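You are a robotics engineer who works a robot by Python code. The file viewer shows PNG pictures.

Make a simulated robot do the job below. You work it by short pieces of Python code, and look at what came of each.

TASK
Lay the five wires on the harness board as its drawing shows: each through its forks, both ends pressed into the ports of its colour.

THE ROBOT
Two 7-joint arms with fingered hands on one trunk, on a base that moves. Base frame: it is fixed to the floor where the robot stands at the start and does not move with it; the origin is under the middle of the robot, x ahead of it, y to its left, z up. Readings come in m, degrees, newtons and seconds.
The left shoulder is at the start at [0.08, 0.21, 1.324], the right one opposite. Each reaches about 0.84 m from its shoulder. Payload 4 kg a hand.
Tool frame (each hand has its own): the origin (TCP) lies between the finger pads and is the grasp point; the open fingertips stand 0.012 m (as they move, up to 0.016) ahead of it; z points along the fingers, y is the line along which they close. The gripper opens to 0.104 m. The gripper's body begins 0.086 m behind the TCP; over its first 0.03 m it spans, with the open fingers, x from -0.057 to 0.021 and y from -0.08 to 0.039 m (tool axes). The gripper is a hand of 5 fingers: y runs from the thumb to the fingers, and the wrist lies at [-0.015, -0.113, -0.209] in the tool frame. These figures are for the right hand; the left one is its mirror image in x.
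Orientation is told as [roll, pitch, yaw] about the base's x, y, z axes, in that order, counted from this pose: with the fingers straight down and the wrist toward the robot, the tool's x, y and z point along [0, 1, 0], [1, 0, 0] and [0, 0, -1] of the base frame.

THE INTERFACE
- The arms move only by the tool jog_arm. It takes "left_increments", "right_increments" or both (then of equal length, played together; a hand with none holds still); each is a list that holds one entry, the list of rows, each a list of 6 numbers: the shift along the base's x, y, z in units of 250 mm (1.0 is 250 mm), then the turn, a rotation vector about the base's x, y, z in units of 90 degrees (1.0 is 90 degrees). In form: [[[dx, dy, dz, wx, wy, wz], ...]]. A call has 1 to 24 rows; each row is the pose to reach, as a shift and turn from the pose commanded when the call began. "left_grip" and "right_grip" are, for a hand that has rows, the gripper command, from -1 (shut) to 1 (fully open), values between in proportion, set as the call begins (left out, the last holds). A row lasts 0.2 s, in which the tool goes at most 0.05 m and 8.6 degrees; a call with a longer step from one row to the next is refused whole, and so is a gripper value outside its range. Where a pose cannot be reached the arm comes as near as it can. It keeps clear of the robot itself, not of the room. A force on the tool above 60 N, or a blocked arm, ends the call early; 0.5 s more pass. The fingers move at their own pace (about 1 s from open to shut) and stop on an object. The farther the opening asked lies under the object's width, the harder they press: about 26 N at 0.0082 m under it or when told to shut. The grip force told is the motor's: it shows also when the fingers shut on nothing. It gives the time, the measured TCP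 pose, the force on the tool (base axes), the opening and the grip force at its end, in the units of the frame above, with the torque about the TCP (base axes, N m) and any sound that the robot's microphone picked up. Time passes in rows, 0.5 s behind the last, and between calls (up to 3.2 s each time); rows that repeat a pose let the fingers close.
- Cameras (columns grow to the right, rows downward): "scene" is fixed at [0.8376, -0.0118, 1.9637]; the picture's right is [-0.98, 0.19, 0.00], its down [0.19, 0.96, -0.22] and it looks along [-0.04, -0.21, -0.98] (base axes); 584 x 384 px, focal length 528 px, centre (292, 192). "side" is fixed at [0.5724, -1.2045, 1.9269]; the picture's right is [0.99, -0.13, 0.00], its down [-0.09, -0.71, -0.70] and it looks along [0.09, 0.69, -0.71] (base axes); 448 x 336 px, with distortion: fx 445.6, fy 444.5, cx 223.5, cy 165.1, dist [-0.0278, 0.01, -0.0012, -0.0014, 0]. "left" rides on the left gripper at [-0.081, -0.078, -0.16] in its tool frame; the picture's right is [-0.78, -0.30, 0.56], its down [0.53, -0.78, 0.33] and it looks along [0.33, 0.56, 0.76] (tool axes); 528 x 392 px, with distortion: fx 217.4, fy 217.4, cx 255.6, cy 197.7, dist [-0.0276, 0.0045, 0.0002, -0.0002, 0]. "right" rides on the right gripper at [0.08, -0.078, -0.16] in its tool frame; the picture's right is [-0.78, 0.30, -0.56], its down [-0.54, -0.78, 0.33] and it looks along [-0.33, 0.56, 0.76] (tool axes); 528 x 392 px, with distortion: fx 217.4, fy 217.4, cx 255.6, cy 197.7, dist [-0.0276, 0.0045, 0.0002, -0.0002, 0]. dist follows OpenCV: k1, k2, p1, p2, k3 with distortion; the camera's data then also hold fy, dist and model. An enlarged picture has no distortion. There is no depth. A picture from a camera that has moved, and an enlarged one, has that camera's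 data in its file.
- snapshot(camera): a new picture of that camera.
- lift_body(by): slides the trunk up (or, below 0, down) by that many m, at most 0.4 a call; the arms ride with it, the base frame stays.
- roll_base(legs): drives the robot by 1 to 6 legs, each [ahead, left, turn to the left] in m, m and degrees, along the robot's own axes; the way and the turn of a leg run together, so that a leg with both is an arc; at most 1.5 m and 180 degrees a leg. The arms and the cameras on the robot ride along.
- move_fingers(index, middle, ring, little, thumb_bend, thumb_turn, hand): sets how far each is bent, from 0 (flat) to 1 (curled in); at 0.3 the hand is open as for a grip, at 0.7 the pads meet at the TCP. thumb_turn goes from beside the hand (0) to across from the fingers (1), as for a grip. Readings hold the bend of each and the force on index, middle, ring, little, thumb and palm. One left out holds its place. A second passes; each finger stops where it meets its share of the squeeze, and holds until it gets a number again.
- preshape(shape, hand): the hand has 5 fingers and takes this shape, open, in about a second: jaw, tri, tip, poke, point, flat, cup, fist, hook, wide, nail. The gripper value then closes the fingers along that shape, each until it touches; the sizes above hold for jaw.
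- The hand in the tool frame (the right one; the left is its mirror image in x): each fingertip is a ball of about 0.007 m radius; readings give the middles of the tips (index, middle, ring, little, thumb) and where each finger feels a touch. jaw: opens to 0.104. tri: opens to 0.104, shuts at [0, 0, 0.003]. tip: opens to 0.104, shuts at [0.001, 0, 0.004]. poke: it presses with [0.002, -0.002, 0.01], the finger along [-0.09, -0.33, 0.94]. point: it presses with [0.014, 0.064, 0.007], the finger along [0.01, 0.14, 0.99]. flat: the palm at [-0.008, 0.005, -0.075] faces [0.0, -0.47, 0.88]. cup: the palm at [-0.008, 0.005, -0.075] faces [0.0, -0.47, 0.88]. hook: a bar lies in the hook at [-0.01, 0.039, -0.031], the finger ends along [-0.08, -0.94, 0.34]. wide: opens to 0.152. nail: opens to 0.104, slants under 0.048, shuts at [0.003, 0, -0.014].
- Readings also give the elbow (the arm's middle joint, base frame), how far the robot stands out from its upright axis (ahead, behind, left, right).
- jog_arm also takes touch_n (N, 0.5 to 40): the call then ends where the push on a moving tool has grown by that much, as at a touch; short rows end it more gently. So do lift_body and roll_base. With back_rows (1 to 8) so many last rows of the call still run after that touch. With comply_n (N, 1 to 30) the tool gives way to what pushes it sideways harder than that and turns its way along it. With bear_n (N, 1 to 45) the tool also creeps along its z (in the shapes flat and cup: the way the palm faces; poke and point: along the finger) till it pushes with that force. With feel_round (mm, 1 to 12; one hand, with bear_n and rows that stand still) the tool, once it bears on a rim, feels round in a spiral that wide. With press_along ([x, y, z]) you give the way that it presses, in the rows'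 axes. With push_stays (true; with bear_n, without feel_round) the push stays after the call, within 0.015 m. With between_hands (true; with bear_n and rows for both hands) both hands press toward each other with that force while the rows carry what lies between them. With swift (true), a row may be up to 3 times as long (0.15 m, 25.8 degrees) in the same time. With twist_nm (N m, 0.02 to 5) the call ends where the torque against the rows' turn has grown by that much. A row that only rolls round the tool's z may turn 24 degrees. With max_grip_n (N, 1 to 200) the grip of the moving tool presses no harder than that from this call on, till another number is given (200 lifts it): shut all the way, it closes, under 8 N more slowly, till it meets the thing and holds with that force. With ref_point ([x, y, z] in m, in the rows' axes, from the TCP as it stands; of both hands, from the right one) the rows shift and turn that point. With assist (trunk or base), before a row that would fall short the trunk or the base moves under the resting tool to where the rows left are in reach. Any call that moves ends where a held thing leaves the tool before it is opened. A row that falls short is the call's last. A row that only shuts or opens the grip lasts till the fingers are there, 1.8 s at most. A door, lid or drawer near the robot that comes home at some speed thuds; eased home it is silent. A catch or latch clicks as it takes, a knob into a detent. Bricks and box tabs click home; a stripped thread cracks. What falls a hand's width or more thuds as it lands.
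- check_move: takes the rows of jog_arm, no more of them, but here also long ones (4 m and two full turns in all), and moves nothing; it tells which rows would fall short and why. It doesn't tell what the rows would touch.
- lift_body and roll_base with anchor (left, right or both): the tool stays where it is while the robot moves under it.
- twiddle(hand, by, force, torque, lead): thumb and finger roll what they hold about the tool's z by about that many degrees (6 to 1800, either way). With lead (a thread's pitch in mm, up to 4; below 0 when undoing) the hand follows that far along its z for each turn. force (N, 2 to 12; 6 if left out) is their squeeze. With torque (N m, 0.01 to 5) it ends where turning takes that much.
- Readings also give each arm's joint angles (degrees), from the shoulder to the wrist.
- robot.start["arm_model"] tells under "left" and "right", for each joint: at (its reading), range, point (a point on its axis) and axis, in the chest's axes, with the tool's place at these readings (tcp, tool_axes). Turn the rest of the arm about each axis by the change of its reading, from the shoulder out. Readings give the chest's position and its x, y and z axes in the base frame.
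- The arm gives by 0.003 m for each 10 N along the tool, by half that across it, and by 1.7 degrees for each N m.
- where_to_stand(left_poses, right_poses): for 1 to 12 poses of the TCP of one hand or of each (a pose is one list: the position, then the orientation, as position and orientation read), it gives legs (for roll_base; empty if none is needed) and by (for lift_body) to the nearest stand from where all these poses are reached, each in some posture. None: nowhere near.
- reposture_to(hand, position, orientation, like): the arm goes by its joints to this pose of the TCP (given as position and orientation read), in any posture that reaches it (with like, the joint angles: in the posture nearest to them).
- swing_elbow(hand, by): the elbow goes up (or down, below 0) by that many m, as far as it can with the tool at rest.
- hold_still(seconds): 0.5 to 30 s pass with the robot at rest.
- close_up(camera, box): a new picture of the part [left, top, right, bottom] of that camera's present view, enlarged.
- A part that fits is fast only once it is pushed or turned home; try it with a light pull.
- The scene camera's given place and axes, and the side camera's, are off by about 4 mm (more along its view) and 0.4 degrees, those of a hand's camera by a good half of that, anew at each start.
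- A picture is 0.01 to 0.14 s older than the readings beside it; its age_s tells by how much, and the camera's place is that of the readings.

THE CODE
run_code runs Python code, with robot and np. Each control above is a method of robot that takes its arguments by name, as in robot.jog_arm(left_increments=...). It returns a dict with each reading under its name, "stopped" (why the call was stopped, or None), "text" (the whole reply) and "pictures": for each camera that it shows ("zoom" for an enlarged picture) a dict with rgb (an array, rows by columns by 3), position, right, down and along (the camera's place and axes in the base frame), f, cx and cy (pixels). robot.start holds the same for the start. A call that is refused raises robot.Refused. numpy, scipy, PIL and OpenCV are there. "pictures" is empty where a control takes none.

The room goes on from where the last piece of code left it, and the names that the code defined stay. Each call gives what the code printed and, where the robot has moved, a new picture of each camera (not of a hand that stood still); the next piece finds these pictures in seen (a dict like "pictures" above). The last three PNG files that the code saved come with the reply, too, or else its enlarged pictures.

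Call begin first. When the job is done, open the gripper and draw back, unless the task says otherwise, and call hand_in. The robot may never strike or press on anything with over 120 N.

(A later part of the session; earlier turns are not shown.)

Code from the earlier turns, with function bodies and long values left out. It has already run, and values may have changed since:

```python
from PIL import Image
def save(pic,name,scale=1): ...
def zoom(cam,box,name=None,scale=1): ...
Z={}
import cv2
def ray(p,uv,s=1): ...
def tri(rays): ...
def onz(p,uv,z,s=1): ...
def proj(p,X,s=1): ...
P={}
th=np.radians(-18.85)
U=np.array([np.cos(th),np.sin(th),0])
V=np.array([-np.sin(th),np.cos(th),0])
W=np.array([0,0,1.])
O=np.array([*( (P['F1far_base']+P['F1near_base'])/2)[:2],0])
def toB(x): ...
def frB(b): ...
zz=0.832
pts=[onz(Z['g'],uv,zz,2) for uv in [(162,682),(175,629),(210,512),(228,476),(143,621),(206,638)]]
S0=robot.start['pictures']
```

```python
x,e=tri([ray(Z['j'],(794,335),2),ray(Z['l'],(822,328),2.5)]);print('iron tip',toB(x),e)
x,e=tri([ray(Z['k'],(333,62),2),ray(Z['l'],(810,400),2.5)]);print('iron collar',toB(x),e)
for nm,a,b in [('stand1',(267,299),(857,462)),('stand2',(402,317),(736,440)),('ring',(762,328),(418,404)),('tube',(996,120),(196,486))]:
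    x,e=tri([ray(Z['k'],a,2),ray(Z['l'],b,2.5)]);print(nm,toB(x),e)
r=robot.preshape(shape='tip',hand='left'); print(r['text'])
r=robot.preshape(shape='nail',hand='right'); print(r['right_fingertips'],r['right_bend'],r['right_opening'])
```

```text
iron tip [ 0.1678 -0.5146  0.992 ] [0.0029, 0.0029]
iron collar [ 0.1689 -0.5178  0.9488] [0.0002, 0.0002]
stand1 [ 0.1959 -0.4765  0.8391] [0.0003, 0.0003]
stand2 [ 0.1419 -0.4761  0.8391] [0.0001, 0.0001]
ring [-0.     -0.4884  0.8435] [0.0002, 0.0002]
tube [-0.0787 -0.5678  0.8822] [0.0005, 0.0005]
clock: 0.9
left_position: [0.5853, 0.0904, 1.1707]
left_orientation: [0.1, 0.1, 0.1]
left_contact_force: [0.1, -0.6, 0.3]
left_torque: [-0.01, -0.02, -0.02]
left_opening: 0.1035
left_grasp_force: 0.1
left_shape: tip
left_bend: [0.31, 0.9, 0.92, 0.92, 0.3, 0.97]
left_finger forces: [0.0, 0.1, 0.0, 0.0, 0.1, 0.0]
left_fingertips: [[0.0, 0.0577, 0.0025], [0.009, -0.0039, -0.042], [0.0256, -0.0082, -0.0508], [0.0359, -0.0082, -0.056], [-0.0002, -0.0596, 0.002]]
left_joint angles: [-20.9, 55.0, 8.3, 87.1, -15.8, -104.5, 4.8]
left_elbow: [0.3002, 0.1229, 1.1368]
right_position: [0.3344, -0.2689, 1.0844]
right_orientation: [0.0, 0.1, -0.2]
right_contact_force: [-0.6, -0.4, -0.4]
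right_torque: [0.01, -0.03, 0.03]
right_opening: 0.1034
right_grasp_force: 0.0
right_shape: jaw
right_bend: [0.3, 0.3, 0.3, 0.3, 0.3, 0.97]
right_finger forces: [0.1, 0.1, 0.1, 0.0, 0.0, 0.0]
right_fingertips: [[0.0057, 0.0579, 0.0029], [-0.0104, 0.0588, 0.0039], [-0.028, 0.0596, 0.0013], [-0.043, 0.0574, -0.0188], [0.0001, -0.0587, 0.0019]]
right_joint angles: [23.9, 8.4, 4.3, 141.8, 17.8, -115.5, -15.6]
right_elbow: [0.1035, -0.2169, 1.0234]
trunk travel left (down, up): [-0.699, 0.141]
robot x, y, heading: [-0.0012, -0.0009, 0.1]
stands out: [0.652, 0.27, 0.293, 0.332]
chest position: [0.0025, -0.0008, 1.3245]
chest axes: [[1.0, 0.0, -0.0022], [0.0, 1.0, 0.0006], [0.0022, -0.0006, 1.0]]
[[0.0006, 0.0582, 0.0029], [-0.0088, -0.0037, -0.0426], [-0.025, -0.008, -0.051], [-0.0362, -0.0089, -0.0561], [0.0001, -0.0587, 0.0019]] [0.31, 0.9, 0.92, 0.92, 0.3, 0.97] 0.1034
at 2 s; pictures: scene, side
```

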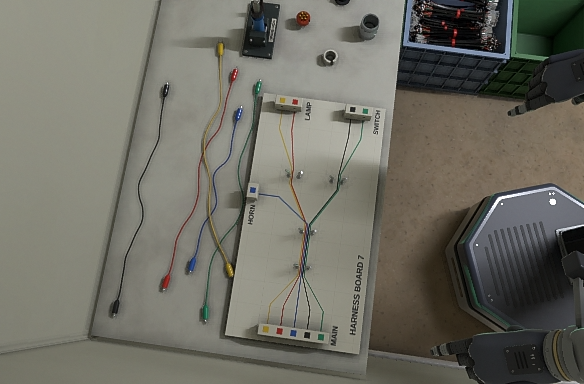

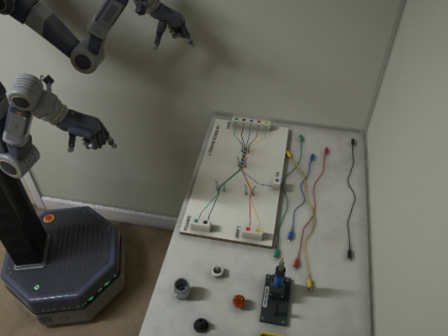

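```python
r=robot.preshape(shape='tip',hand='right')
tgt=frB([-0.42,-0.19,0]);print(tgt)
r=robot.roll_base(legs=[[0,0,-18.9]])
print(r['robot x, y, heading'],r['stopped'])
x,y,h=r['robot x, y, heading'];h=np.radians(h)
d=tgt[:2]-[x,y];leg=[float(d@[np.cos(h),np.sin(h)]),float(d@[-np.sin(h),np.cos(h)]),float(-18.85-np.degrees(h))];print(leg)
r=robot.roll_base(legs=[leg])
print(r['text'])
```

```text
[ 0.3407 -0.1362  0.    ]
[0.0016, -0.0008, -18.7] None
[0.36457250728580837, -0.019534813577286998, -0.15000000000000213]
clock: 7.4
left_position: [0.9123, -0.2432, 1.1723]
left_orientation: [0.0, 0.1, -19.2]
left_contact_force: [0.4, 0.3, 0.5]
left_torque: [0.02, 0.02, -0.01]
left_opening: 0.104
left_grasp_force: 0.0
left_shape: tip
left_bend: [0.3, 0.93, 0.95, 0.96, 0.3, 0.97]
left_finger forces: [0.0, 0.0, 0.0, 0.1, 0.1, 0.0]
left_fingertips: [[-0.0003, 0.058, 0.0023], [0.0082, -0.0034, -0.0468], [0.0258, -0.0071, -0.0553], [0.0361, -0.0078, -0.0614], [0.0005, -0.0599, 0.002]]
left_joint angles: [-20.9, 55.1, 8.4, 87.0, -15.7, -104.5, 4.8]
left_elbow: [0.6506, -0.1149, 1.1369]
right_position: [0.5563, -0.4969, 1.0837]
right_orientation: [0.0, 0.1, -19.3]
right_contact_force: [0.3, 0.5, -0.2]
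right_torque: [-0.03, 0.0, 0.05]
right_opening: 0.1041
right_grasp_force: 0.1
right_shape: tip
right_bend: [0.3, 0.93, 0.95, 0.96, 0.3, 0.97]
right_finger forces: [0.0, 0.1, 0.0, 0.0, 0.1, 0.1]
right_fingertips: [[-0.0007, 0.0575, 0.0017], [-0.0093, -0.0041, -0.0462], [-0.0257, -0.008, -0.0558], [-0.0366, -0.0079, -0.0609], [-0.0003, -0.06, 0.0012]]
right_joint angles: [23.9, 8.2, 4.2, 141.8, 17.7, -115.3, -15.6]
right_elbow: [0.3523, -0.375, 1.0254]
trunk travel left (down, up): [-0.699, 0.141]
robot x, y, heading: [0.3238, -0.1307, -19.4]
stands out: [0.654, 0.27, 0.292, 0.331]
chest position: [0.3327, -0.1367, 1.3241]
chest axes: [[0.9439, -0.3302, -0.003], [0.3302, 0.9439, 0.0007], [0.0026, -0.0016, 1.0]]
at 7 s; pictures: scene, right, left, side
```

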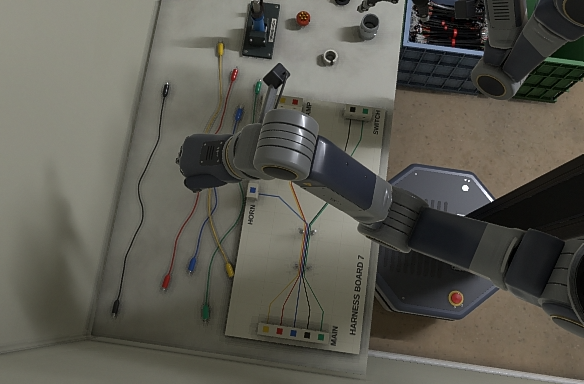

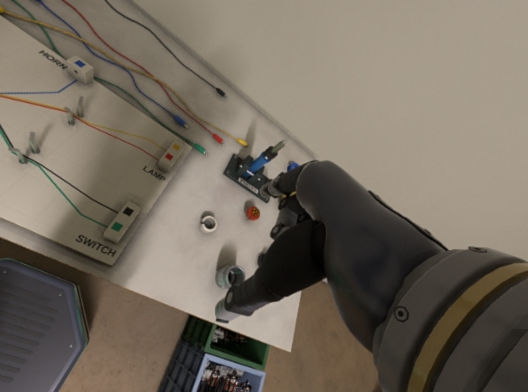

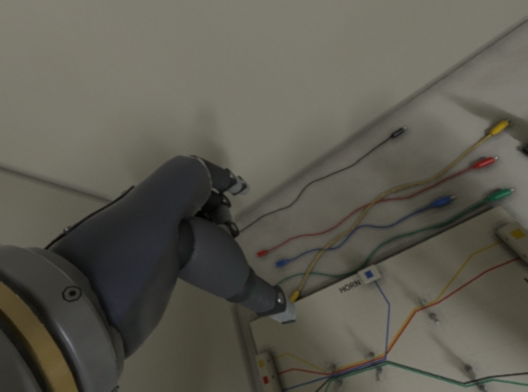

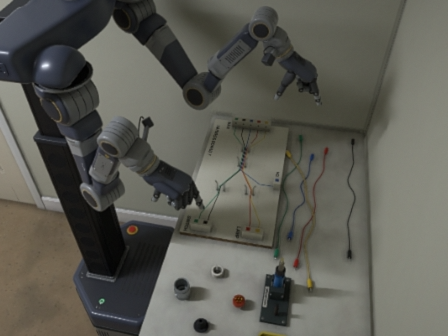

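```python
from scipy.spatial.transform import Rotation as Rot
R0=np.array([[0,1,0],[1,0,0],[0,0,-1.]]).T
last=r
def RB(): return np.stack([U,V,W],1)
def pose(h,r=None):
    r=r or last
    return np.array(r[h+'_position']),Rot.from_euler('xyz',r[h+'_orientation'],degrees=True).as_matrix()@R0
def ori(roll=0,pitch=0,yaw=0):
    # orientation in board axes -> base tool matrix
    return RB()@Rot.from_euler('xyz',[roll,pitch,yaw],degrees=True).as_matrix()@R0
def rpyB(R): return Rot.from_matrix(RB().T@R@R0.T).as_euler('xyz',degrees=True)
def st(hs=('left','right'),r=None):
    r=r or last
    for h in hs:
        p,R=pose(h,r)
        print(h[0].upper(),'B',toB(p),'rpy',rpyB(R).round(1),'F',(np.array(r[h+'_contact_force'])@RB()).round(1),'open',r[h+'_opening'],'grip',r[h+'_grasp_force'],'ff',r[h+'_finger forces'],'elb',toB(r[h+'_elbow']).round(3))
    ex={k:v for k,v in r.items() if k in('stopped','sound','sounds','heard') and v}
    if ex: print(ex)
def mkrows(h,wps,step,astep,n=None):
    p0,Rs=pose(h); rows=[]; pp,Rp=p0,Rs
    for i,(b,R) in enumerate(wps):
        p=frB(b) if b is not None else pp; R=Rp if R is None else R
        rv=Rot.from_matrix(R@Rp.T).as_rotvec()
        k=n[i] if n else max(1,int(np.ceil(max(np.linalg.norm(p-pp)/step,np.degrees(np.linalg.norm(rv))/astep))))
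        if n is None: rows.append(k)
        else:
            for j in range(1,k+1):
                t=j/k; q=pp+(p-pp)*t; Rq=Rot.from_rotvec(rv*t).as_matrix()@Rp
                rows.append([*map(float,(q-p0)/.25),*map(float,Rot.from_matrix(Rq@Rs.T).as_rotvec()/(np.pi/2))])
        pp,Rp=p,R
    return rows
def jog(**kw):
    global last
    last=robot.jog_arm(**kw)
    if last['stopped']: print('STOPPED',last['stopped'])
    return last
def go(left=None,right=None,step=.025,astep=6,hold=0,check=False,**kw):
    H={h:(w if isinstance(w,list) else [w]) for h,w in(('left',left),('right',right)) if w is not None}
    ns=np.max([mkrows(h,w,step,astep) for h,w in H.items()],0).tolist()
    rows={h:mkrows(h,w,step,astep,ns) for h,w in H.items()}
    for h in rows: rows[h]+= [rows[h][-1]]*hold
    if check: return robot.check_move(**{h+'_increments':[v] for h,v in rows.items()})
    assert sum(ns)+hold<=24,('too many rows',ns)
    return jog(**{h+'_increments':[v] for h,v in rows.items()},**kw)
def gv(op): return float(np.clip(op/0.104*2-1,-1,1))
go(left=((0.05,-0.03,1.05),ori()),right=((0.0,-0.30,1.05),ori()),left_grip=gv(.012),right_grip=gv(.012))
st()
for h in('left','right'): print(last[h+'_fingertips'],last[h+'_joint angles'])
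print(last['text'])
```

```text
L B [ 0.0493 -0.0299  1.0492] rpy [0.  0.1 0.2] F [-0.2 -0.4  0.4] open 0.0113 grip 0.0 ff [0.0, 0.1, 0.0, 0.1, 0.1, 0.1] elb [-0.268 -0.014  1.039]
R B [-0.0025 -0.2993  1.0509] rpy [ 0.  -0.2  0. ] F [-0.3  0.1  0.2] open 0.0118 grip 0.0 ff [0.0, 0.1, 0.0, 0.0, 0.1, 0.0] elb [-0.291 -0.401  1.028]
[[-0.0016, 0.0123, 0.0036], [0.0082, -0.0034, -0.0468], [0.0258, -0.0071, -0.0553], [0.037, -0.0083, -0.0612], [-0.0001, -0.0146, 0.0029]] [-18.1, 20.7, 13.9, 114.2, -7.3, -97.1, 0.6]
[[0.001, 0.0133, 0.0035], [-0.0093, -0.0041, -0.0462], [-0.0257, -0.008, -0.0558], [-0.0365, -0.0082, -0.0611], [-0.0003, -0.0148, 0.003]] [-4.2, 15.5, -18.4, 121.6, -9.1, -101.4, 18.5]
clock: 10.1
left_position: [0.8365, -0.1363, 1.0492]
left_orientation: [0.0, 0.1, -18.7]
left_contact_force: [-0.3, -0.3, 0.4]
left_torque: [0.01, -0.03, -0.03]
left_opening: 0.0113
left_grasp_force: 0.0
left_shape: tip
left_bend: [0.65, 0.93, 0.95, 0.96, 0.65, 1.0]
left_finger forces: [0.0, 0.1, 0.0, 0.1, 0.1, 0.1]
left_fingertips: [[-0.0016, 0.0123, 0.0036], [0.0082, -0.0034, -0.0468], [0.0258, -0.0071, -0.0553], [0.037, -0.0083, -0.0612], [-0.0001, -0.0146, 0.0029]]
left_joint angles: [-18.1, 20.7, 13.9, 114.2, -7.3, -97.1, 0.6]
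left_elbow: [0.5414, -0.019, 1.0387]
right_position: [0.7005, -0.3745, 1.0509]
right_orientation: [0.0, -0.2, -18.8]
right_contact_force: [-0.2, 0.2, 0.2]
right_torque: [0.0, 0.01, 0.04]
right_opening: 0.0118
right_grasp_force: 0.0
right_shape: tip
right_bend: [0.65, 0.93, 0.95, 0.96, 0.65, 1.0]
right_finger forces: [0.0, 0.1, 0.0, 0.0, 0.1, 0.0]
right_fingertips: [[0.001, 0.0133, 0.0035], [-0.0093, -0.0041, -0.0462], [-0.0257, -0.008, -0.0558], [-0.0365, -0.0082, -0.0611], [-0.0003, -0.0148, 0.003]]
right_joint angles: [-4.2, 15.5, -18.4, 121.6, -9.1, -101.4, 18.5]
right_elbow: [0.3943, -0.3778, 1.0285]
left joints allow a turn about the tool's z of: [210.0, -190.0]
right joints allow a turn about the tool's z of: [190.0, -230.0]
trunk travel left (down, up): [-0.699, 0.141]
robot x, y, heading: [0.3238, -0.1308, -19.4]
stands out: [0.521, 0.27, 0.292, 0.279]
chest position: [0.3314, -0.1359, 1.3231]
chest axes: [[0.9439, -0.3302, -0.002], [0.3302, 0.9439, -0.0001], [0.0019, -0.0006, 1.0]]
at 10 s; pictures: scene, right, left, side
```

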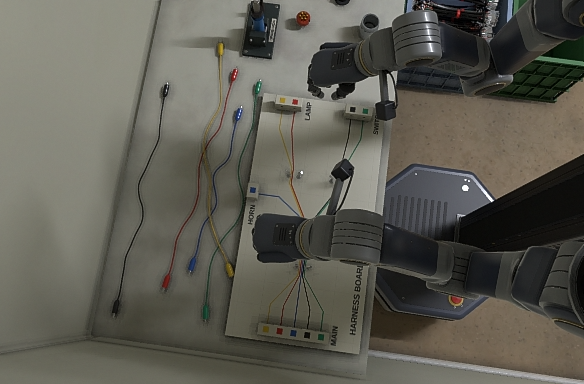

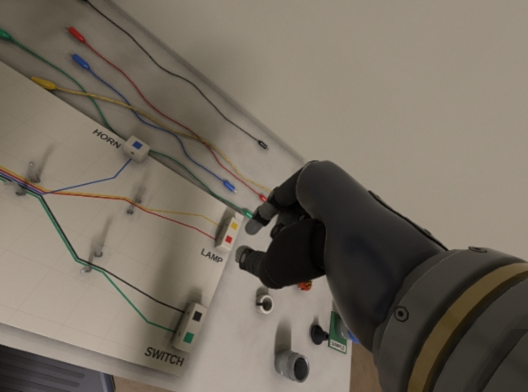

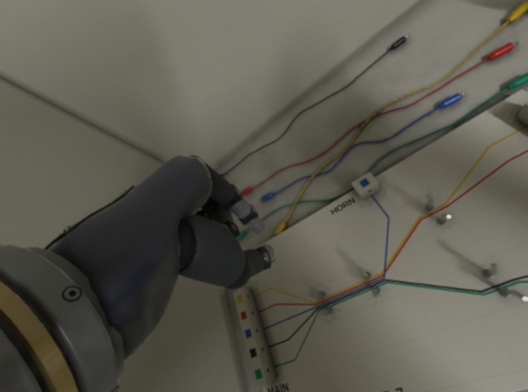

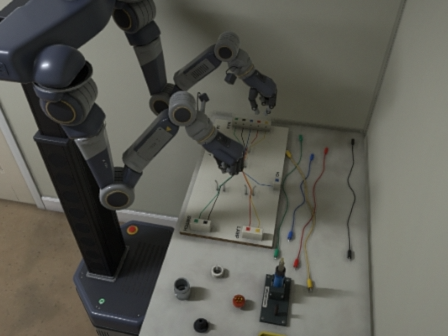

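```python
from PIL import ImageDraw
def mark(p,pts,name,s=2,lines=(),col=(255,0,255)):
    im=Image.fromarray(np.asarray(p['rgb']).astype(np.uint8));im=im.resize((int(im.width*s),int(im.height*s)),Image.LANCZOS)
    d=ImageDraw.Draw(im)
    if len(pts):
        for u,v in proj(p,pts,s): d.line([u-6,v,u+6,v],fill=col);d.line([u,v-6,u,v+6],fill=col)
    for L in lines:
        q=proj(p,L,s); d.line([tuple(a) for a in q],fill=(0,255,255))
    im.save(name)
def zoomat(cam,X,w,pic=None):
    pic=pic or robot.snapshot(camera=cam)['pictures'][cam]
    u,v=proj(pic,X)[0]; Hh,Ww=pic['rgb'].shape[:2]; hh=w*Hh/Ww
    l=int(np.clip(round(u-w/2),0,Ww-w));t=int(np.clip(round(v-hh/2),0,Hh-int(hh)-1))
    return zoom(cam,[l,t,l+w,t+int(hh)])
p,R=pose('left'); z=zoomat('left',p,130,seen['left'])
mark(z,[p+R@np.array([x,-0.001,.003]) for x in(-.015,0,.012,.021)],'a.png')
z=zoomat('side',p,75,seen['side']); mark(z,[p+R@np.array(t) for t in last['left_fingertips']],'b.png',2.5)
p,R=pose('right'); z=zoomat('scene',p,100,seen['scene']); mark(z,[p+R@np.array(t) for t in last['right_fingertips']],'c.png',2)
print({k:v for k,v in seen['left'].items() if k!='rgb'})
```

```text
{'position': array([ 0.7366, -0.1869,  1.2096]), 'right': array([-0.5294, -0.6401, -0.5568]), 'down': array([-0.5652,  0.7555, -0.3312]), 'along': array([ 0.6326,  0.1393, -0.7618]), 'f': 217.4, 'cx': 255.6, 'cy': 197.7, 'fy': 217.4, 'dist': array([-0.0276,  0.0045,  0.0002, -0.0002,  0.    ]), 'model': 'radial', 'age_s': 0.048}
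at 10 s; pictures: a.png, b.png, c.png
```

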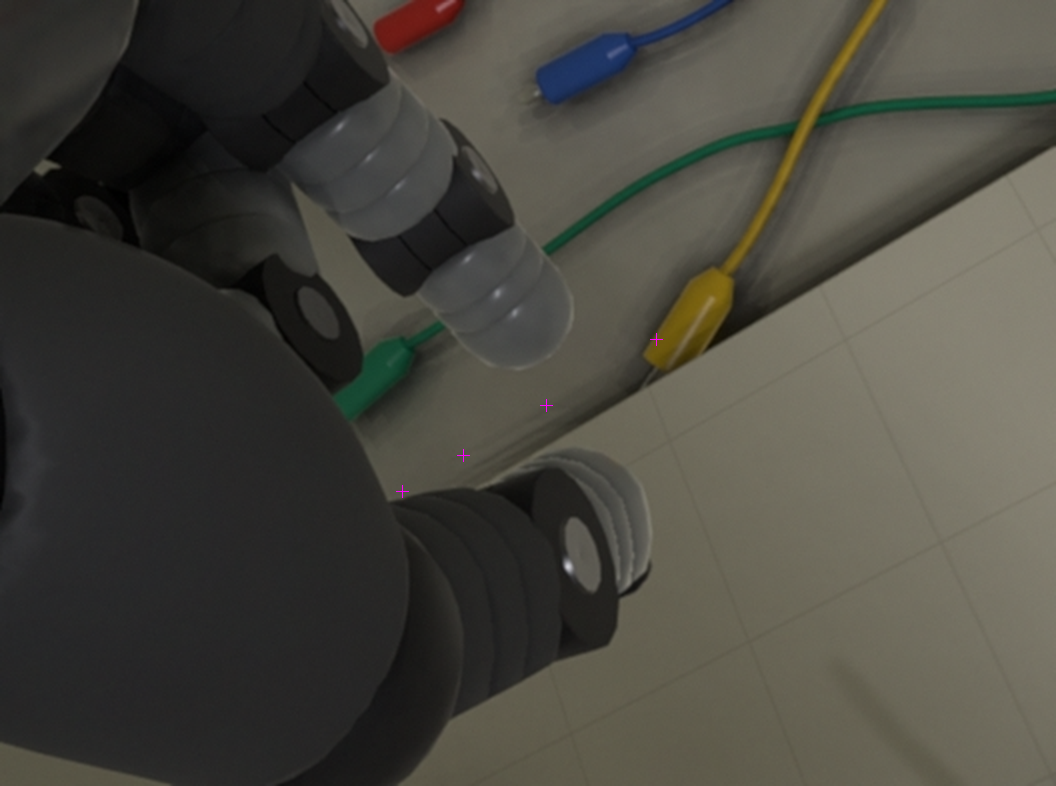

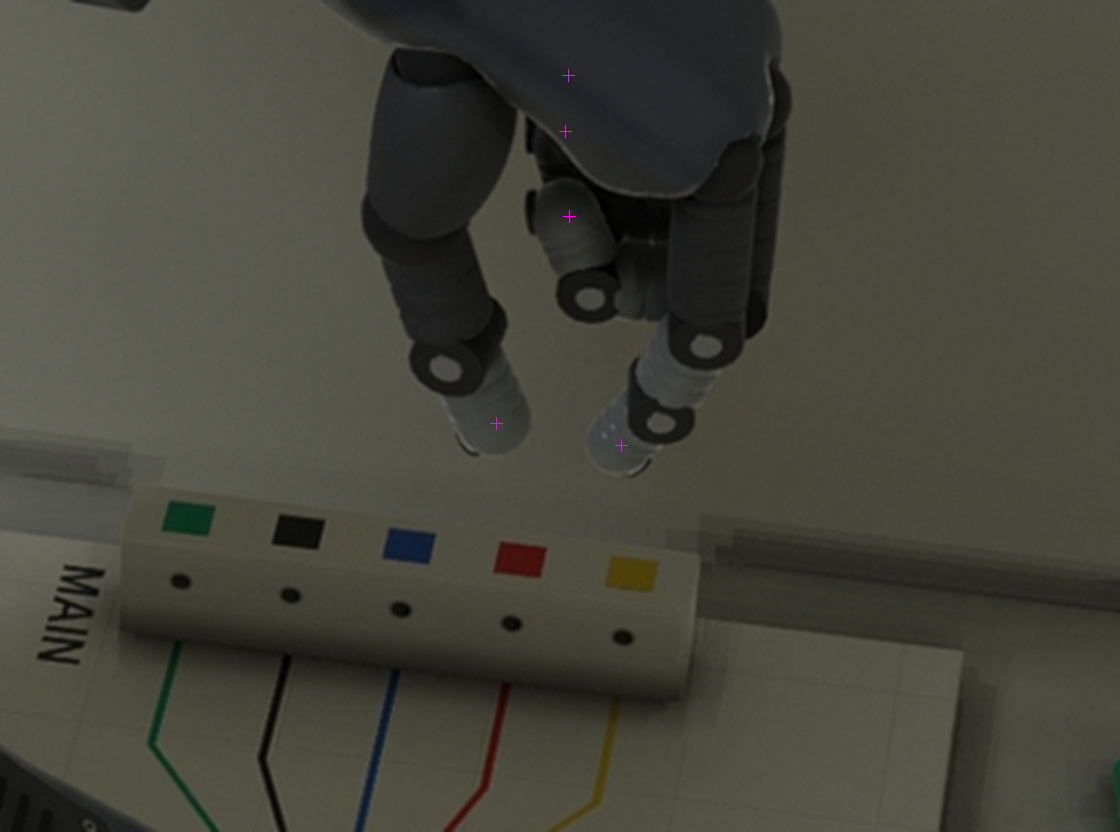

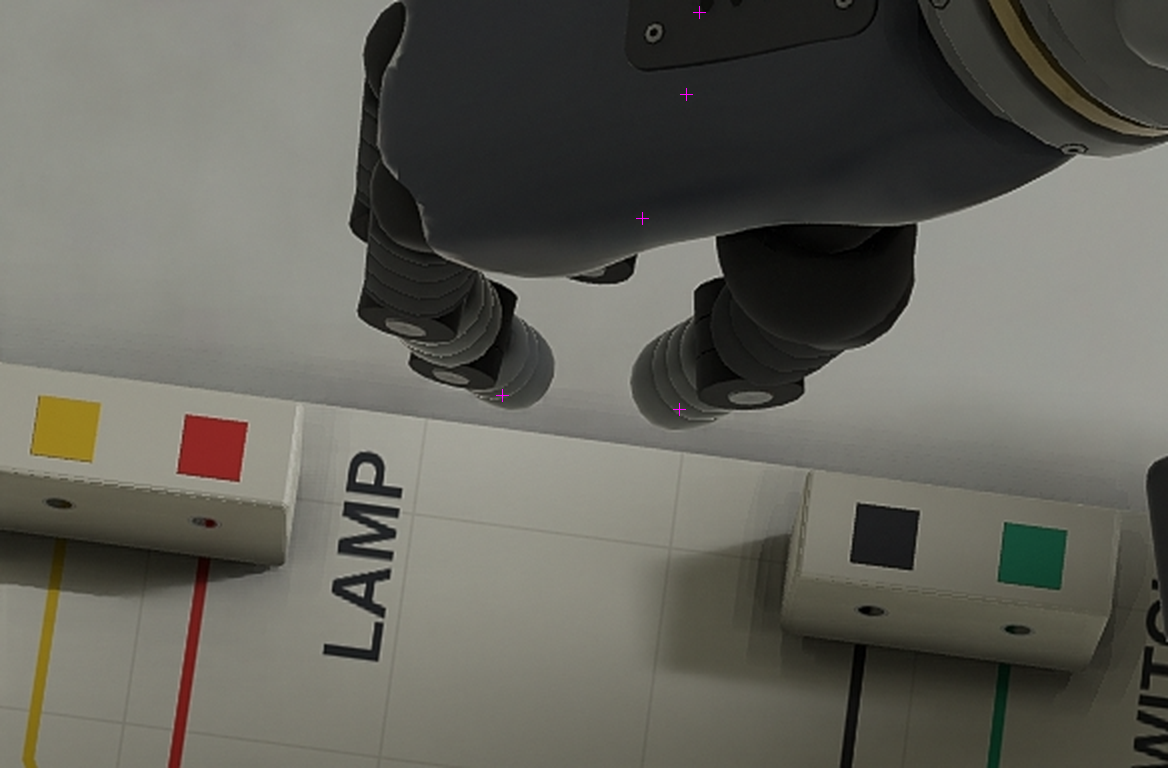

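```python
SQ=['My','Mr','Mb','Mk','Mg','Ly','Lr','Sk','Sg','Hb']
def rect(p,c,half,res,ax=None):
    # orthographic resample round base point c; columns=ax[0], rows=ax[1]
    ax=ax if ax is not None else (-V,-U)
    hx,hy=(half,half) if np.isscalar(half) else half
    a=np.arange(-hx,hx+res/2,res);b=np.arange(-hy,hy+res/2,res)
    A,B=np.meshgrid(a,b);X=np.array(c)+A[...,None]*ax[0]+B[...,None]*ax[1]
    q=proj(p,X.reshape(-1,3)).reshape(*A.shape,2).astype(np.float32)
    return cv2.remap(np.asarray(p['rgb']).astype(np.uint8),q[...,0],q[...,1],cv2.INTER_CUBIC),X
def detsq(p,c,key):
    q=proj(p,c)[0];Hh,Ww=p['rgb'].shape[:2]
    if not(8<q[0]<Ww-8 and 8<q[1]<Hh-8) or (c-p['position'])@p['along']<.05: return None
    im,X=rect(p,c,.014,.0002); f=cv2.GaussianBlur(im.astype(np.float32),(0,0),1)
    n=im.shape[0]//2
    col=np.median(f[n-5:n+6,n-5:n+6].reshape(-1,3),0)
    R_,G_,B_=col; k=key[1]
    ok={'y':R_>1.8*B_ and G_>1.5*B_,'r':R_>1.8*G_,'b':B_>1.3*R_,'g':G_>1.5*R_,'k':col.max()<70}[k]
    if not ok: return None
    d=np.linalg.norm(f-col,axis=2)
    far=np.percentile(d,65)
    m=(d<far*.5).astype(np.uint8)
    nn,lab,stt,cen=cv2.connectedComponentsWithStats(m,connectivity=4);l=lab[n,n]
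    if l==0: return None
    x,y,w,h,a=stt[l]
    if not(52<w<68 and 52<h<68 and a>.85*w*h and abs(w-h)<6) or x==0 or y==0: return None
    cx,cy=cen[l]; Xc=c+(cx-n)*.0002*(-V)+(cy-n)*.0002*(-U)
    return proj(p,Xc)[0],(w,h)
OBS=[]
def collect(cam,groups=(('My','Mr','Mb'),('Mk','Mg'),('Ly','Lr'),('Sk','Sg'),('Hb',))):
    pic=robot.snapshot(camera=cam)['pictures'][cam];got=[]
    Hh,Ww=pic['rgb'].shape[:2]
    for g in groups:
        c=np.mean([P[k] for k in g],0);q=proj(pic,c)[0];dep=(c-pic['position'])@pic['along']
        if dep<.05 or not(0<q[0]<Ww and 0<q[1]<Hh): continue
        w=int(max(Ww/6,min(250,.13*pic['f']/dep)))
        z=zoomat(cam,c,w,pic)
        for k in g:
            o=detsq(z,P[k],k)
            if o is not None:
                OBS.append(dict(cam=cam,k=k,uv=o[0],pic={a:b for a,b in z.items() if a!='rgb'}));got.append((k,int(o[1][0]),int(o[1][1])))
    return got
for cam in('left','right','scene','side'): print(cam,collect(cam))
for key,ks in dict(a=['Ly','Lr','Sk','Sg'],b=['Hb'],c=['My','Mr','Mb','Mk','Mg'],d=['My','Mr','Mb','Mk','Mg'],e=['Ly','Lr','Sk','Sg','Hb']).items():
    for k in ks:
        o=detsq(Z[key],P[k],k)
        if o is not None: OBS.append(dict(cam='scene' if key in 'abc' else 'side',k=k,uv=o[0],pic={a:b for a,b in Z[key].items() if a!='rgb'}))
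        else: print('miss',key,k)
Image.new('RGB',(8,8)).save('a.png')
```

```text
left [('My', 60, 60), ('Mr', 61, 60), ('Mb', 60, 60), ('Mk', 60, 60), ('Mg', 61, 60), ('Hb', 59, 59)]
right [('Ly', 59, 58), ('Lr', 59, 59), ('Sk', 59, 58), ('Sg', 59, 59), ('Hb', 58, 59)]
scene [('My', 60, 60), ('Mr', 59, 60), ('Mb', 60, 60), ('Mk', 59, 59), ('Mg', 60, 60), ('Ly', 60, 60), ('Lr', 61, 59), ('Sk', 61, 60), ('Sg', 60, 61), ('Hb', 60, 60)]
side [('My', 61, 60), ('Mr', 60, 59), ('Mb', 61, 59), ('Mk', 61, 59), ('Mg', 61, 59), ('Ly', 60, 59), ('Lr', 60, 59), ('Sk', 60, 59), ('Sg', 61, 60), ('Hb', 60, 59)]
at 10 s; pictures: a.png
```

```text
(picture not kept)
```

```python
poses=[(((0.03,0.05,0.96),ori()),((0.0,-0.28,0.96),ori())),
(((-0.04,0.08,0.93),ori()),((-0.07,-0.31,0.93),ori())),
(((0.07,0.08,0.93),ori()),((0.07,-0.31,0.93),ori())),
(((0.05,0.04,0.96),ori(0,0,-30)),((0.03,-0.28,0.96),ori(0,0,-30))),
(((0.05,0.02,0.97),ori(0,-20,0)),((0.05,-0.28,0.97),ori(0,-20,0))),
(((0.05,0.0,0.97),ori(0,0,30)),((0.05,-0.28,0.97),ori(0,0,30))),
(((0.0,0.02,0.97),ori(20,0,0)),((0.0,-0.32,0.97),ori(-20,0,0))),
(((0.18,0.02,0.95),ori(0,0,0)),((0.18,-0.28,0.95),ori(0,0,0))),
]
for L,Rr in poses:
    go(left=L,right=Rr,hold=2);st()
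    if last['stopped']: break
    print(len(collect('left')),len(collect('right')))
Image.new('RGB',(8,8)).save('a.png')
```

```text
L B [0.0283 0.0512 0.9608] rpy [0.  0.1 0.2] F [0.1 0.1 0. ] open 0.0113 grip 0.0 ff [0.0, 0.1, 0.0, 0.0, 0.0, 0.0] elb [-0.339  0.007  1.024]
R B [-0.0002 -0.2822  0.9589] rpy [-0.1 -0.1 -0. ] F [-0.5 -0.2  0.2] open 0.0119 grip 0.0 ff [0.1, 0.0, 0.1, 0.0, 0.0, 0.0] elb [-0.353 -0.409  1.022]
4 0
L B [-0.0403  0.0789  0.929 ] rpy [ 0.   0.  -0.3] F [-0.3 -0.5 -0.7] open 0.0113 grip 0.2 ff [0.0, 0.0, 0.1, 0.0, 0.1, 0.0] elb [-0.424  0.018  1.035]
R B [-0.0685 -0.31    0.929 ] rpy [-0.1  0.  -0. ] F [ 0.3  0.1 -0.3] open 0.0119 grip 0.1 ff [0.0, 0.0, 0.1, 0.0, 0.1, 0.0] elb [-0.451 -0.414  1.04 ]
2 0
L B [0.0726 0.0798 0.9301] rpy [ 0.  -0.2  0. ] F [-0.2 -1.1  0.6] open 0.0113 grip 0.1 ff [0.0, 0.0, 0.0, 0.1, 0.0, 0.1] elb [-0.308  0.005  1.026]
R B [ 0.0689 -0.3093  0.9329] rpy [0.4 0.2 0. ] F [ 0.9 -0.5 -0.7] open 0.0119 grip 0.1 ff [0.0, 0.1, 0.0, 0.0, 0.0, 0.0] elb [-0.31  -0.407  1.025]
4 1
L B [0.0486 0.041  0.9605] rpy [  0.3   0.2 -30. ] F [-0.5  0.8 -0.3] open 0.0113 grip 0.0 ff [0.0, 0.0, 0.1, 0.0, 0.0, 0.1] elb [-0.289  0.008  1.028]
R B [ 0.0299 -0.2782  0.9588] rpy [ -0.2   0.  -30.1] F [-0.1  0.4 -0.1] open 0.0119 grip 0.0 ff [0.1, 0.0, 0.0, 0.0, 0.0, 0.0] elb [-0.292 -0.391  1.033]
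4 1
L B [0.0507 0.02   0.9706] rpy [ -0.5 -20.3   0.3] F [-1.  -1.1  0.7] open 0.0113 grip 0.0 ff [0.0, 0.1, 0.0, 0.1, 0.0, 0.0] elb [-0.416  0.025  1.03 ]
R B [ 0.0521 -0.2822  0.9696] rpy [  0.1 -20.    0.1] F [ 0.2 -0.   0.1] open 0.0119 grip 0.2 ff [0.0, 0.1, 0.1, 0.0, 0.0, 0.0] elb [-0.388 -0.41   1.025]
2 1
L B [ 0.048  -0.      0.9686] rpy [ 0.4  0.3 29.8] F [-0.2  0.3  0.4] open 0.0113 grip 0.0 ff [0.1, 0.1, 0.0, 0.1, 0.0, 0.0] elb [-0.313  0.004  1.023]
R B [ 0.0478 -0.2791  0.9721] rpy [-0.3 -0.  30.1] F [ 0.9 -0.   0.1] open 0.0119 grip 0.0 ff [0.0, 0.0, 0.0, 0.0, 0.0, 0.1] elb [-0.296 -0.404  1.027]
3 2
L B [0.0016 0.0204 0.9712] rpy [19.6  0.  -0. ] F [-0.8 -0.6  0.5] open 0.0113 grip 0.0 ff [0.1, 0.0, 0.0, 0.1, 0.1, 0.0] elb [-0.368  0.024  1.027]
R B [ 0.0013 -0.3195  0.966 ] rpy [-19.8  -0.   -0.1] F [ 0.2  0.4 -0.1] open 0.0119 grip 0.1 ff [0.0, 0.1, 0.0, 0.1, 0.0, 0.1] elb [-0.331 -0.405  1.024]
4 3
L B [0.1793 0.0202 0.9515] rpy [ 0.4  0.  -0. ] F [0.1 0.4 0.2] open 0.0113 grip 0.0 ff [0.1, 0.0, 0.0, 0.0, 0.1, 0.1] elb [-0.216 -0.004  1.053]
R B [ 0.1788 -0.2808  0.9511] rpy [-0.2 -0.1  0.1] F [ 0.3 -1.1  0. ] open 0.0119 grip 0.1 ff [0.1, 0.0, 0.1, 0.0, 0.0, 0.1] elb [-0.205 -0.392  1.061]
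1 1
at 25 s; pictures: scene, right, left, side, a.png
```

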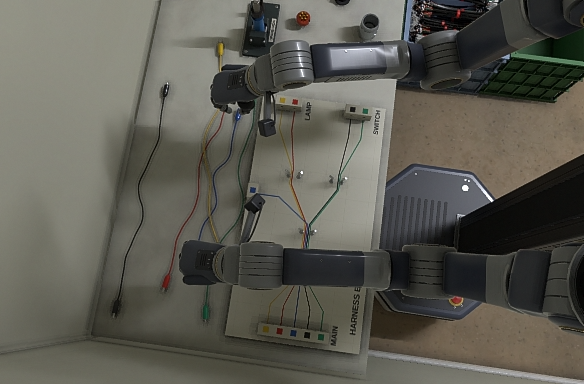

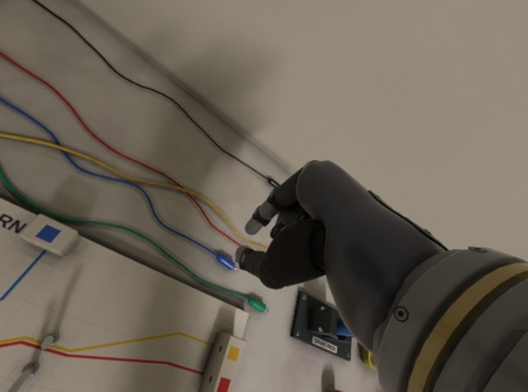

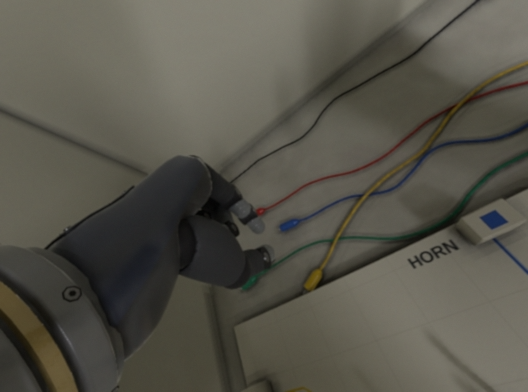

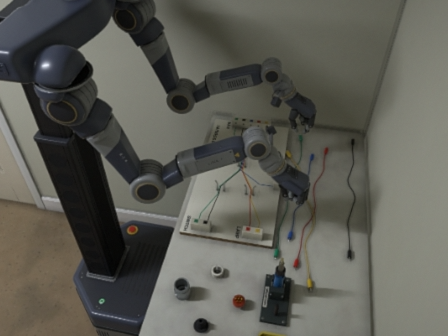

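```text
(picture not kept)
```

```python
from scipy.optimize import least_squares
CAMS=['left','right','scene','side']
CAL={c:np.zeros(6) for c in CAMS}
def corr(p,cam,cal=None):
    c=CAL[cam] if cal is None else cal
    M=np.stack([p['right'],p['down'],p['along']],1); u_,_,vt=np.linalg.svd(M); M=u_@vt
    q=dict(p); q['position']=np.array(p['position'])+M@c[:3]; M2=M@Rot.from_rotvec(c[3:]).as_matrix()
    q['right'],q['down'],q['along']=M2.T; return q
def BA(verbose=True):
    keys=SQ
    def res(x,raw=False):
        cal={c:x[6*i:6*i+6] for i,c in enumerate(CAMS)};L={k:x[24+3*i:27+3*i] for i,k in enumerate(keys)}
        out=[]
        for o in OBS:
            p=corr(o['pic'],o['cam'],cal[o['cam']]);dep=(L[o['k']]-p['position'])@p['along']
            e=(proj(p,L[o['k']])[0]-o['uv'])/p['f']*dep
            out+=list(e*1000 if raw else e/(.0004 if o['cam'] in('left','right') else .0002))
        if raw: return np.array(out).reshape(-1,2)
        for c in CAMS:
            s=.6 if c in('left','right') else 1
            out+=list(cal[c][:3]/(np.array([.003,.003,.006])*s))+list(cal[c][3:]/(np.radians(.3)*s))
        zs=np.array([L[k][2] for k in keys]); out+=list((zs-zs.mean())/.0001)
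        return np.array(out)
    x0=np.concatenate([CAL[c] for c in CAMS]+[P[k] for k in keys])
    s=least_squares(res,x0,loss='soft_l1',x_scale=.001);x=s.x
    for i,c in enumerate(CAMS): CAL[c]=x[6*i:6*i+6]; print(c,(CAL[c][:3]*1000).round(2),np.degrees(CAL[c][3:]).round(2))
    for i,k in enumerate(keys): P[k]=x[24+3*i:27+3*i]; print(k,toB(P[k]))
    e=res(x,True)
    for c in CAMS:
        m=[o['cam']==c for o in OBS]; print(c,sum(m),'rms mm',np.sqrt((e[m]**2).mean(0)).round(2))
    return e
e=BA()
for o,ee in zip(OBS,e):
    if o['cam'] in('left','right'): print(o['cam'][0],o['k'],toB(o['pic']['position']).round(3),ee.round(2))
z=zoomat('right',P['Ly'],200)
Image.fromarray(np.hstack([rect(z,P[k],.014,.0001)[0] for k in('Ly','Lr')])).save('a.png')
```

```text
left [0.66 0.62 2.56] [ 0.06 -0.08 -0.39]
right [ 0.97 -1.77 -2.38] [ 0.13 -0.02 -0.34]
scene [-0.97  0.89  0.17] [-0.17  0.02 -0.65]
side [ 5.25  1.33 -3.33] [-0.02 -0.16 -0.33]
My [0.0538 0.1385 0.8678]
Mr [0.0258 0.1383 0.8678]
Mb [-0.0021  0.138   0.8678]
Mk [-0.03    0.1378  0.8678]
Mg [-0.058   0.1375  0.8678]
Ly [ 0.0943 -0.3509  0.8678]
Lr [ 0.0663 -0.3512  0.8678]
Sk [-0.0617 -0.3524  0.8678]
Sg [-0.0897 -0.3526  0.8678]
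Hb [ 0.1263 -0.1405  0.8678]
left 30 rms mm [0.76 0.83]
right 14 rms mm [0.7  0.25]
scene 20 rms mm [0.06 0.04]
side 20 rms mm [0.07 0.07]
l My [-0.029 -0.11   1.21 ] [ 0.37 -0.16]
l Mr [-0.029 -0.11   1.21 ] [ 0.4 -0.2]
l Mb [-0.029 -0.11   1.21 ] [ 0.29 -0.22]
l Mk [-0.029 -0.11   1.21 ] [ 0.3  -0.34]
l Mg [-0.029 -0.11   1.21 ] [ 0.35 -0.39]
l Hb [-0.029 -0.11   1.21 ] [0.39 0.05]
r Ly [-0.079 -0.221  1.21 ] [-0.1   0.04]
r Lr [-0.079 -0.221  1.21 ] [-0.06  0.14]
r Sk [-0.079 -0.221  1.21 ] [0.23 0.03]
r Sg [-0.079 -0.221  1.21 ] [ 0.23 -0.  ]
r Hb [-0.079 -0.221  1.21 ] [-0.43 -0.05]
l Mb [-0.048 -0.031  1.12 ] [-0.66  1.57]
l Mk [-0.048 -0.031  1.12 ] [-0.66  1.66]
l Mg [-0.048 -0.031  1.12 ] [-0.67  1.81]
l Hb [-0.048 -0.031  1.12 ] [-0.34  1.99]
l Mg [-0.118 -0.002  1.088] [-0.46  0.33]
l Hb [-0.118 -0.002  1.088] [-0.14  0.88]
l My [-0.007  0.     1.09 ] [ 1.81 -0.61]
l Mr [-0.007  0.     1.09 ] [ 1.8  -0.48]
l Mb [-0.007  0.     1.09 ] [ 1.83 -0.5 ]
l Mk [-0.007  0.     1.09 ] [ 1.84 -0.46]
r Hb [-0.007 -0.23   1.094] [ 0.11 -0.31]
l My [-0.059  0.009  1.12 ] [-0.14  0.79]
l Mr [-0.059  0.009  1.12 ] [0.01 0.7 ]
l Mb [-0.059  0.009  1.12 ] [0.14 0.73]
l Mk [-0.059  0.009  1.12 ] [0.33 0.88]
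r Hb [ 0.004 -0.169  1.119] [ 2.28 -0.19]
l My [-0.079 -0.06   1.094] [-0.57 -0.54]
l Mr [-0.079 -0.06   1.094] [-0.55 -0.65]
r Hb [-0.075 -0.202  1.095] [0.66 0.6 ]
l Mk [ 0.021 -0.109  1.13 ] [-0.24  0.69]
l Mg [ 0.021 -0.109  1.13 ] [-0.3   0.83]
l Hb [ 0.021 -0.109  1.13 ] [-0.04  0.23]
r Lr [-0.059 -0.249  1.132] [ 0.06 -0.09]
r Hb [-0.059 -0.249  1.132] [0.15 0.37]
l Mb [-0.077 -0.11   1.094] [-0.39 -0.59]
l Mk [-0.077 -0.11   1.094] [-0.39 -0.46]
l Mg [-0.077 -0.11   1.094] [-0.33 -0.53]
l Hb [-0.077 -0.11   1.094] [-0.01 -0.73]
r Sk [-0.075 -0.191  1.092] [-0.2  -0.15]
r Sg [-0.075 -0.191  1.092] [-0.13 -0.28]
r Hb [-0.075 -0.191  1.092] [-0.42 -0.21]
l Hb [ 0.1  -0.06  1.11] [ 0.52 -0.31]
r Hb [ 0.102 -0.201  1.112] [-0.83  0.31]
at 25 s; pictures: a.png
```

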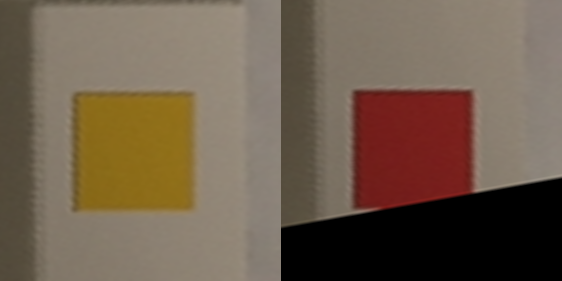

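```python
CMD={h:pose(h) for h in('left','right')}
LOG=[]
def mkrows(h,wps,step,astep,n=None):
    p0,Rs=CMD[h]; rows=[]; pp,Rp=p0,Rs
    for i,(b,R) in enumerate(wps):
        p=frB(b) if b is not None else pp; R=Rp if R is None else R
        rv=Rot.from_matrix(R@Rp.T).as_rotvec()
        k=n[i] if n else max(1,int(np.ceil(max(np.linalg.norm(p-pp)/step,np.degrees(np.linalg.norm(rv))/astep)-1e-6)))
        if n is None: rows.append(k)
        else:
            for j in range(1,k+1):
                t=j/k; q=pp+(p-pp)*t; Rq=Rot.from_rotvec(rv*t).as_matrix()@Rp
                rows.append([*map(float,(q-p0)/.25),*map(float,Rot.from_matrix(Rq@Rs.T).as_rotvec()/(np.pi/2))])
        pp,Rp=p,R
    return rows
def jog(**kw):
    global last
    last=robot.jog_arm(**kw)
    if last['stopped']: print('STOPPED',last['stopped'])
    for h in('left','right'):
        if h+'_increments' in kw:
            row=np.array(kw[h+'_increments'][0][-1]);p,R=CMD[h]
            CMD[h]=(p+row[:3]*.25,Rot.from_rotvec(row[3:]*np.pi/2).as_matrix()@R)
            pm,Rm=pose(h)
            if last['stopped'] or np.linalg.norm(pm-CMD[h][0])>.008:
                print('resync',h,toB(CMD[h][0]),toB(pm)); CMD[h]=(pm,Rm)
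    return last
def err(h):
    pm,Rm=pose(h);p,R=CMD[h]
    return ((pm-p)@RB()*1000).round(1),(np.degrees(Rot.from_matrix(Rm@R.T).as_rotvec())@RB()).round(2)
def sqpix(cam,k):
    z=zoomat(cam,P[k],100);o=detsq(corr(z,cam),P[k],k)
    if o is None: return None
    return np.array([(o[0][0]-z['cx'])/z['f'],(o[0][1]-z['cy'])/z['f']])*((P[k]-z['position'])@z['along'])*1000
A=(((0.03,0.04,0.95),ori()),((0.03,-0.255,0.95),ori()))
for d in [(0,0,0.03),(0.03,0,0),(-.03,0,0),(0,-.02,0),(0,.02,0),(0,0,-.02),(0,0,0)]:
    go(left=(np.add(A[0][0],d),ori()),right=(np.add(A[1][0],d),ori()))
    go(left=A[0],right=A[1],hold=1)
    print(d,'L',*err('left'),sqpix('left','Mg'),sqpix('left','Hb'),'R',*err('right'),sqpix('right','Sg'),sqpix('right','Hb'))
Image.new('RGB',(8,8)).save('a.png')
```

```text
(0, 0, 0.03) L [-0.2  1.  -0.6] [-0.1  -0.1  -0.15] [ -3.14   184.0689] [ 161.0955 -109.0783] R [1.5 2.3 1.4] [ 0.3   0.4  -0.05] None [-109.3249  -68.2761]
(0.03, 0, 0) L [-0.5 -0.7 -2. ] [-0.2  -0.    0.05] [ -4.1666 185.1337] [ 161.2529 -109.7893] R [ 0.7 -1.3  0.1] [ 0.3   0.4  -0.05] None [-110.6413  -69.5314]
(-0.03, 0, 0) L [ 0.2  0.2 -2.6] [ 0.    0.   -0.15] [ -4.4015 183.6642] [ 160.5477 -110.6378] R [0.1 0.8 0.7] [ 0.3   0.4  -0.05] None [-109.7799  -69.444 ]
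(0, -0.02, 0) L [-0.7 -0.5 -0.7] [-0.1  -0.1  -0.15] [ -3.7227 184.3941] [ 160.9179 -109.3007] R [ 0.4 -0.5  1.1] [ 0.3   0.3  -0.05] None [-111.5185  -69.4578]
(0, 0.02, 0) L [-0.6  0.3 -1.1] [-0.2   0.   -0.05] [ -3.3768 184.3814] [ 161.0828 -109.189 ] R [ 1.8 -0.8  1.3] [ 0.3   0.3  -0.05] None [-112.4371  -69.8787]
(0, 0, -0.02) L [-0.6 -0.7  0.3] [-0.1  -0.1  -0.05] [ -3.319  185.5495] [ 161.8526 -108.8047] R [ 0.8 -0.8  2.6] [ 0.3   0.3  -0.05] None [-111.8407  -69.6822]
(0, 0, 0) L [-1.1 -0.8 -0.1] [-0.2   0.   -0.05] [ -3.6162 184.8677] [ 161.2896 -109.5347] R [ 0.8 -0.8  2.3] [ 0.3   0.4  -0.05] None [-111.6093  -69.9771]
at 37 s; pictures: scene, right, left, side, a.png
```

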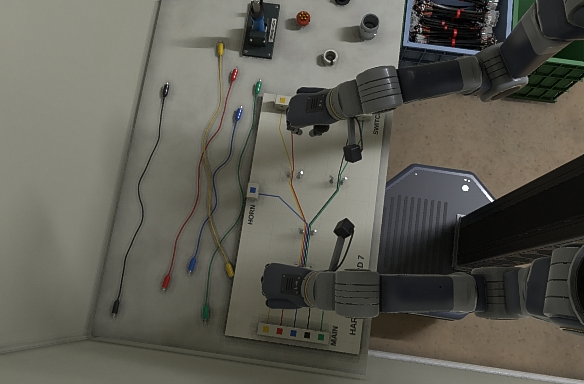

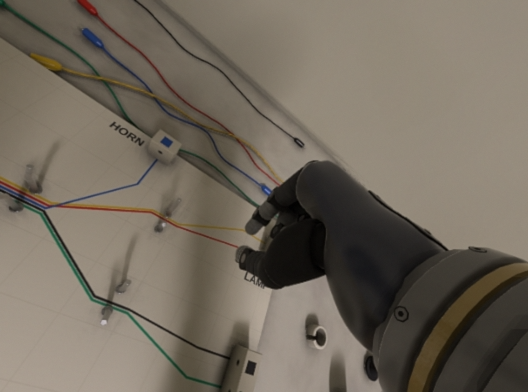

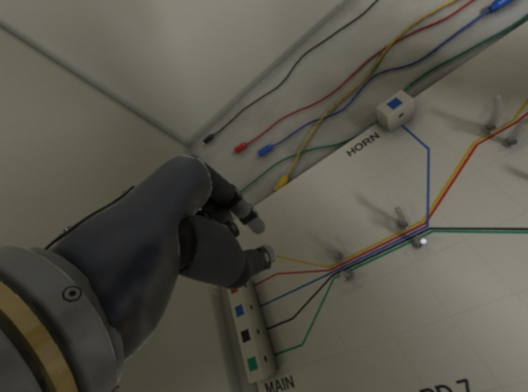

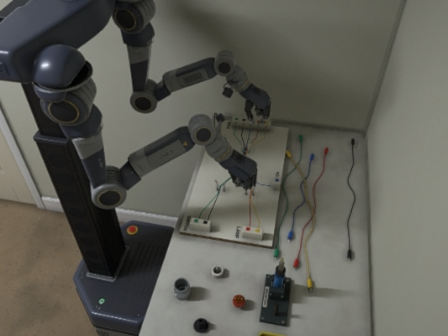

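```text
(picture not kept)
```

```python
def collect(cam,groups=(('My','Mr'),('Mb',),('Mk','Mg'),('Ly','Lr'),('Sk','Sg'),('Hb',))):
    pic=robot.snapshot(camera=cam)['pictures'][cam];got=[]
    Hh,Ww=pic['rgb'].shape[:2]
    for g in groups:
        c=np.mean([P[k] for k in g],0);q=proj(pic,c)[0];dep=(c-pic['position'])@pic['along']
        if dep<.05 or not(0<q[0]<Ww and 0<q[1]<Hh): continue
        w=int(max(Ww/6,min(250,.15*pic['f']/dep)))
        z=zoomat(cam,c,w,pic)
        for k in g:
            o=detsq(corr(z,cam),P[k],k)
            if o is not None:
                OBS.append(dict(cam=cam,k=k,uv=o[0],pic={a:b for a,b in z.items() if a!='rgb'}));got.append(k)
    return got
poses=[(((0.12,0.06,0.93),ori()),((0.15,-0.30,0.93),ori())),
(((0.10,0.09,0.91),ori()),((0.12,-0.35,0.93),ori())),
(((0.03,0.09,0.91),ori()),((0.0,-0.34,0.92),ori())),
(((0.03,0.06,0.95),ori(0,0,-25)),((0.0,-0.32,0.95),ori(0,0,25))),
(((0.08,0.06,0.95),ori(0,0,25)),((0.10,-0.32,0.95),ori(0,0,-25))),
(((0.08,0.06,0.97),ori(-15,0,0)),((0.06,-0.33,0.98),ori(15,0,0))),
(((0.08,0.06,0.97),ori(0,-15,0)),((0.10,-0.35,0.98),ori(0,-15,0))),
(((0.10,0.04,0.97),ori(0,0,0)),((0.10,-0.33,0.98),ori(0,0,0))),
]
for L,Rr in poses:
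    go(left=L,right=Rr,hold=2)
    if last['stopped']: break
    print(collect('left'),collect('right'),*err('left'),*err('right'))
e=BA()
d=P['My']-P['Mg']+P['Ly']-P['Sg'];d2=P['Mb']-(P['Lr']+P['Sk'])/2
print(np.degrees(np.arctan2(d[1],d[0])),np.degrees(np.arctan2(d2[1],d2[0]))-90)
Image.new('RGB',(8,8)).save('a.png')
```

```text
['My', 'Mr', 'Hb'] ['Ly', 'Lr', 'Hb'] [ 0.1 -1.8 -0.6] [-0.2   0.   -0.05] [ 1.4 -0.4  1.6] [ 0.3   0.3  -0.05]
['My', 'Mr', 'Mb', 'Hb'] ['Ly', 'Lr', 'Hb'] [-0.6 -1.4 -3.5] [-0.2   0.   -0.05] [0.3 1.5 2.3] [ 0.3   0.3  -0.05]
['Mb', 'Mk', 'Mg', 'Hb'] ['Ly', 'Lr', 'Sk', 'Sg', 'Hb'] [-0.3  0.6 -2.6] [-0.2   0.   -0.05] [ 0.8 -0.1  1.9] [ 0.3   0.3  -0.05]
['My', 'Mr', 'Mb', 'Mk', 'Mg', 'Hb'] ['Lr', 'Sk', 'Sg', 'Hb'] [-1.  -0.4 -1.4] [-0.18  0.08 -0.15] [0.7 0.2 1.7] [0.09 0.04 0.15]
['Mr', 'Mb', 'Mk', 'Mg'] ['Lr'] [ 0.5  0.2 -2.2] [-0.19 -0.31  0.15] [ 0.1 -0.2  0.7] [ 0.23 -0.22 -0.05]
['My', 'Mr', 'Mb', 'Hb'] ['Hb'] [-1.4 -0.1 -2.5] [-0.3  -0.3   0.15] [0.3 0.4 1. ] [0.1  0.2  0.15]
['My', 'Mr', 'Mb', 'Hb'] ['Ly', 'Lr', 'Hb'] [ 0.2  0.1 -2.2] [-0.29 -0.3   0.07] [0.9 1.5 0.9] [0.29 0.4  0.33]
['My', 'Mr', 'Mb', 'Hb'] ['Ly', 'Lr', 'Hb'] [ 0.1 -0.  -1. ] [-0.3  -0.1   0.05] [1.  0.6 1.8] [0.2  0.1  0.15]
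left [0.28 0.91 3.67] [ 0.09  0.02 -0.13]
right [ 1.26 -1.58 -1.19] [-0.02 -0.23 -0.12]
scene [-0.97  0.18 -0.12] [-0.26  0.03 -0.36]
side [ 1.49  2.07 -2.33] [ 0.01 -0.01 -0.09]
My [0.0551 0.1396 0.8665]
Mr [0.0271 0.1395 0.8666]
Mb [-0.0008  0.1394  0.8666]
Mk [-0.0289  0.1394  0.8666]
Mg [-0.0568  0.1392  0.8666]
Ly [ 0.0931 -0.3505  0.8666]
Lr [ 0.065  -0.3506  0.8666]
Sk [-0.063  -0.3511  0.8666]
Sg [-0.0909 -0.3512  0.8666]
Hb [ 0.1263 -0.1402  0.8666]
left 63 rms mm [0.64 0.85]
right 37 rms mm [0.9  0.56]
scene 20 rms mm [0.06 0.04]
side 20 rms mm [0.07 0.07]
-18.637036805261094 -18.628305994191848
at 51 s; pictures: scene, right, left, side, a.png
```

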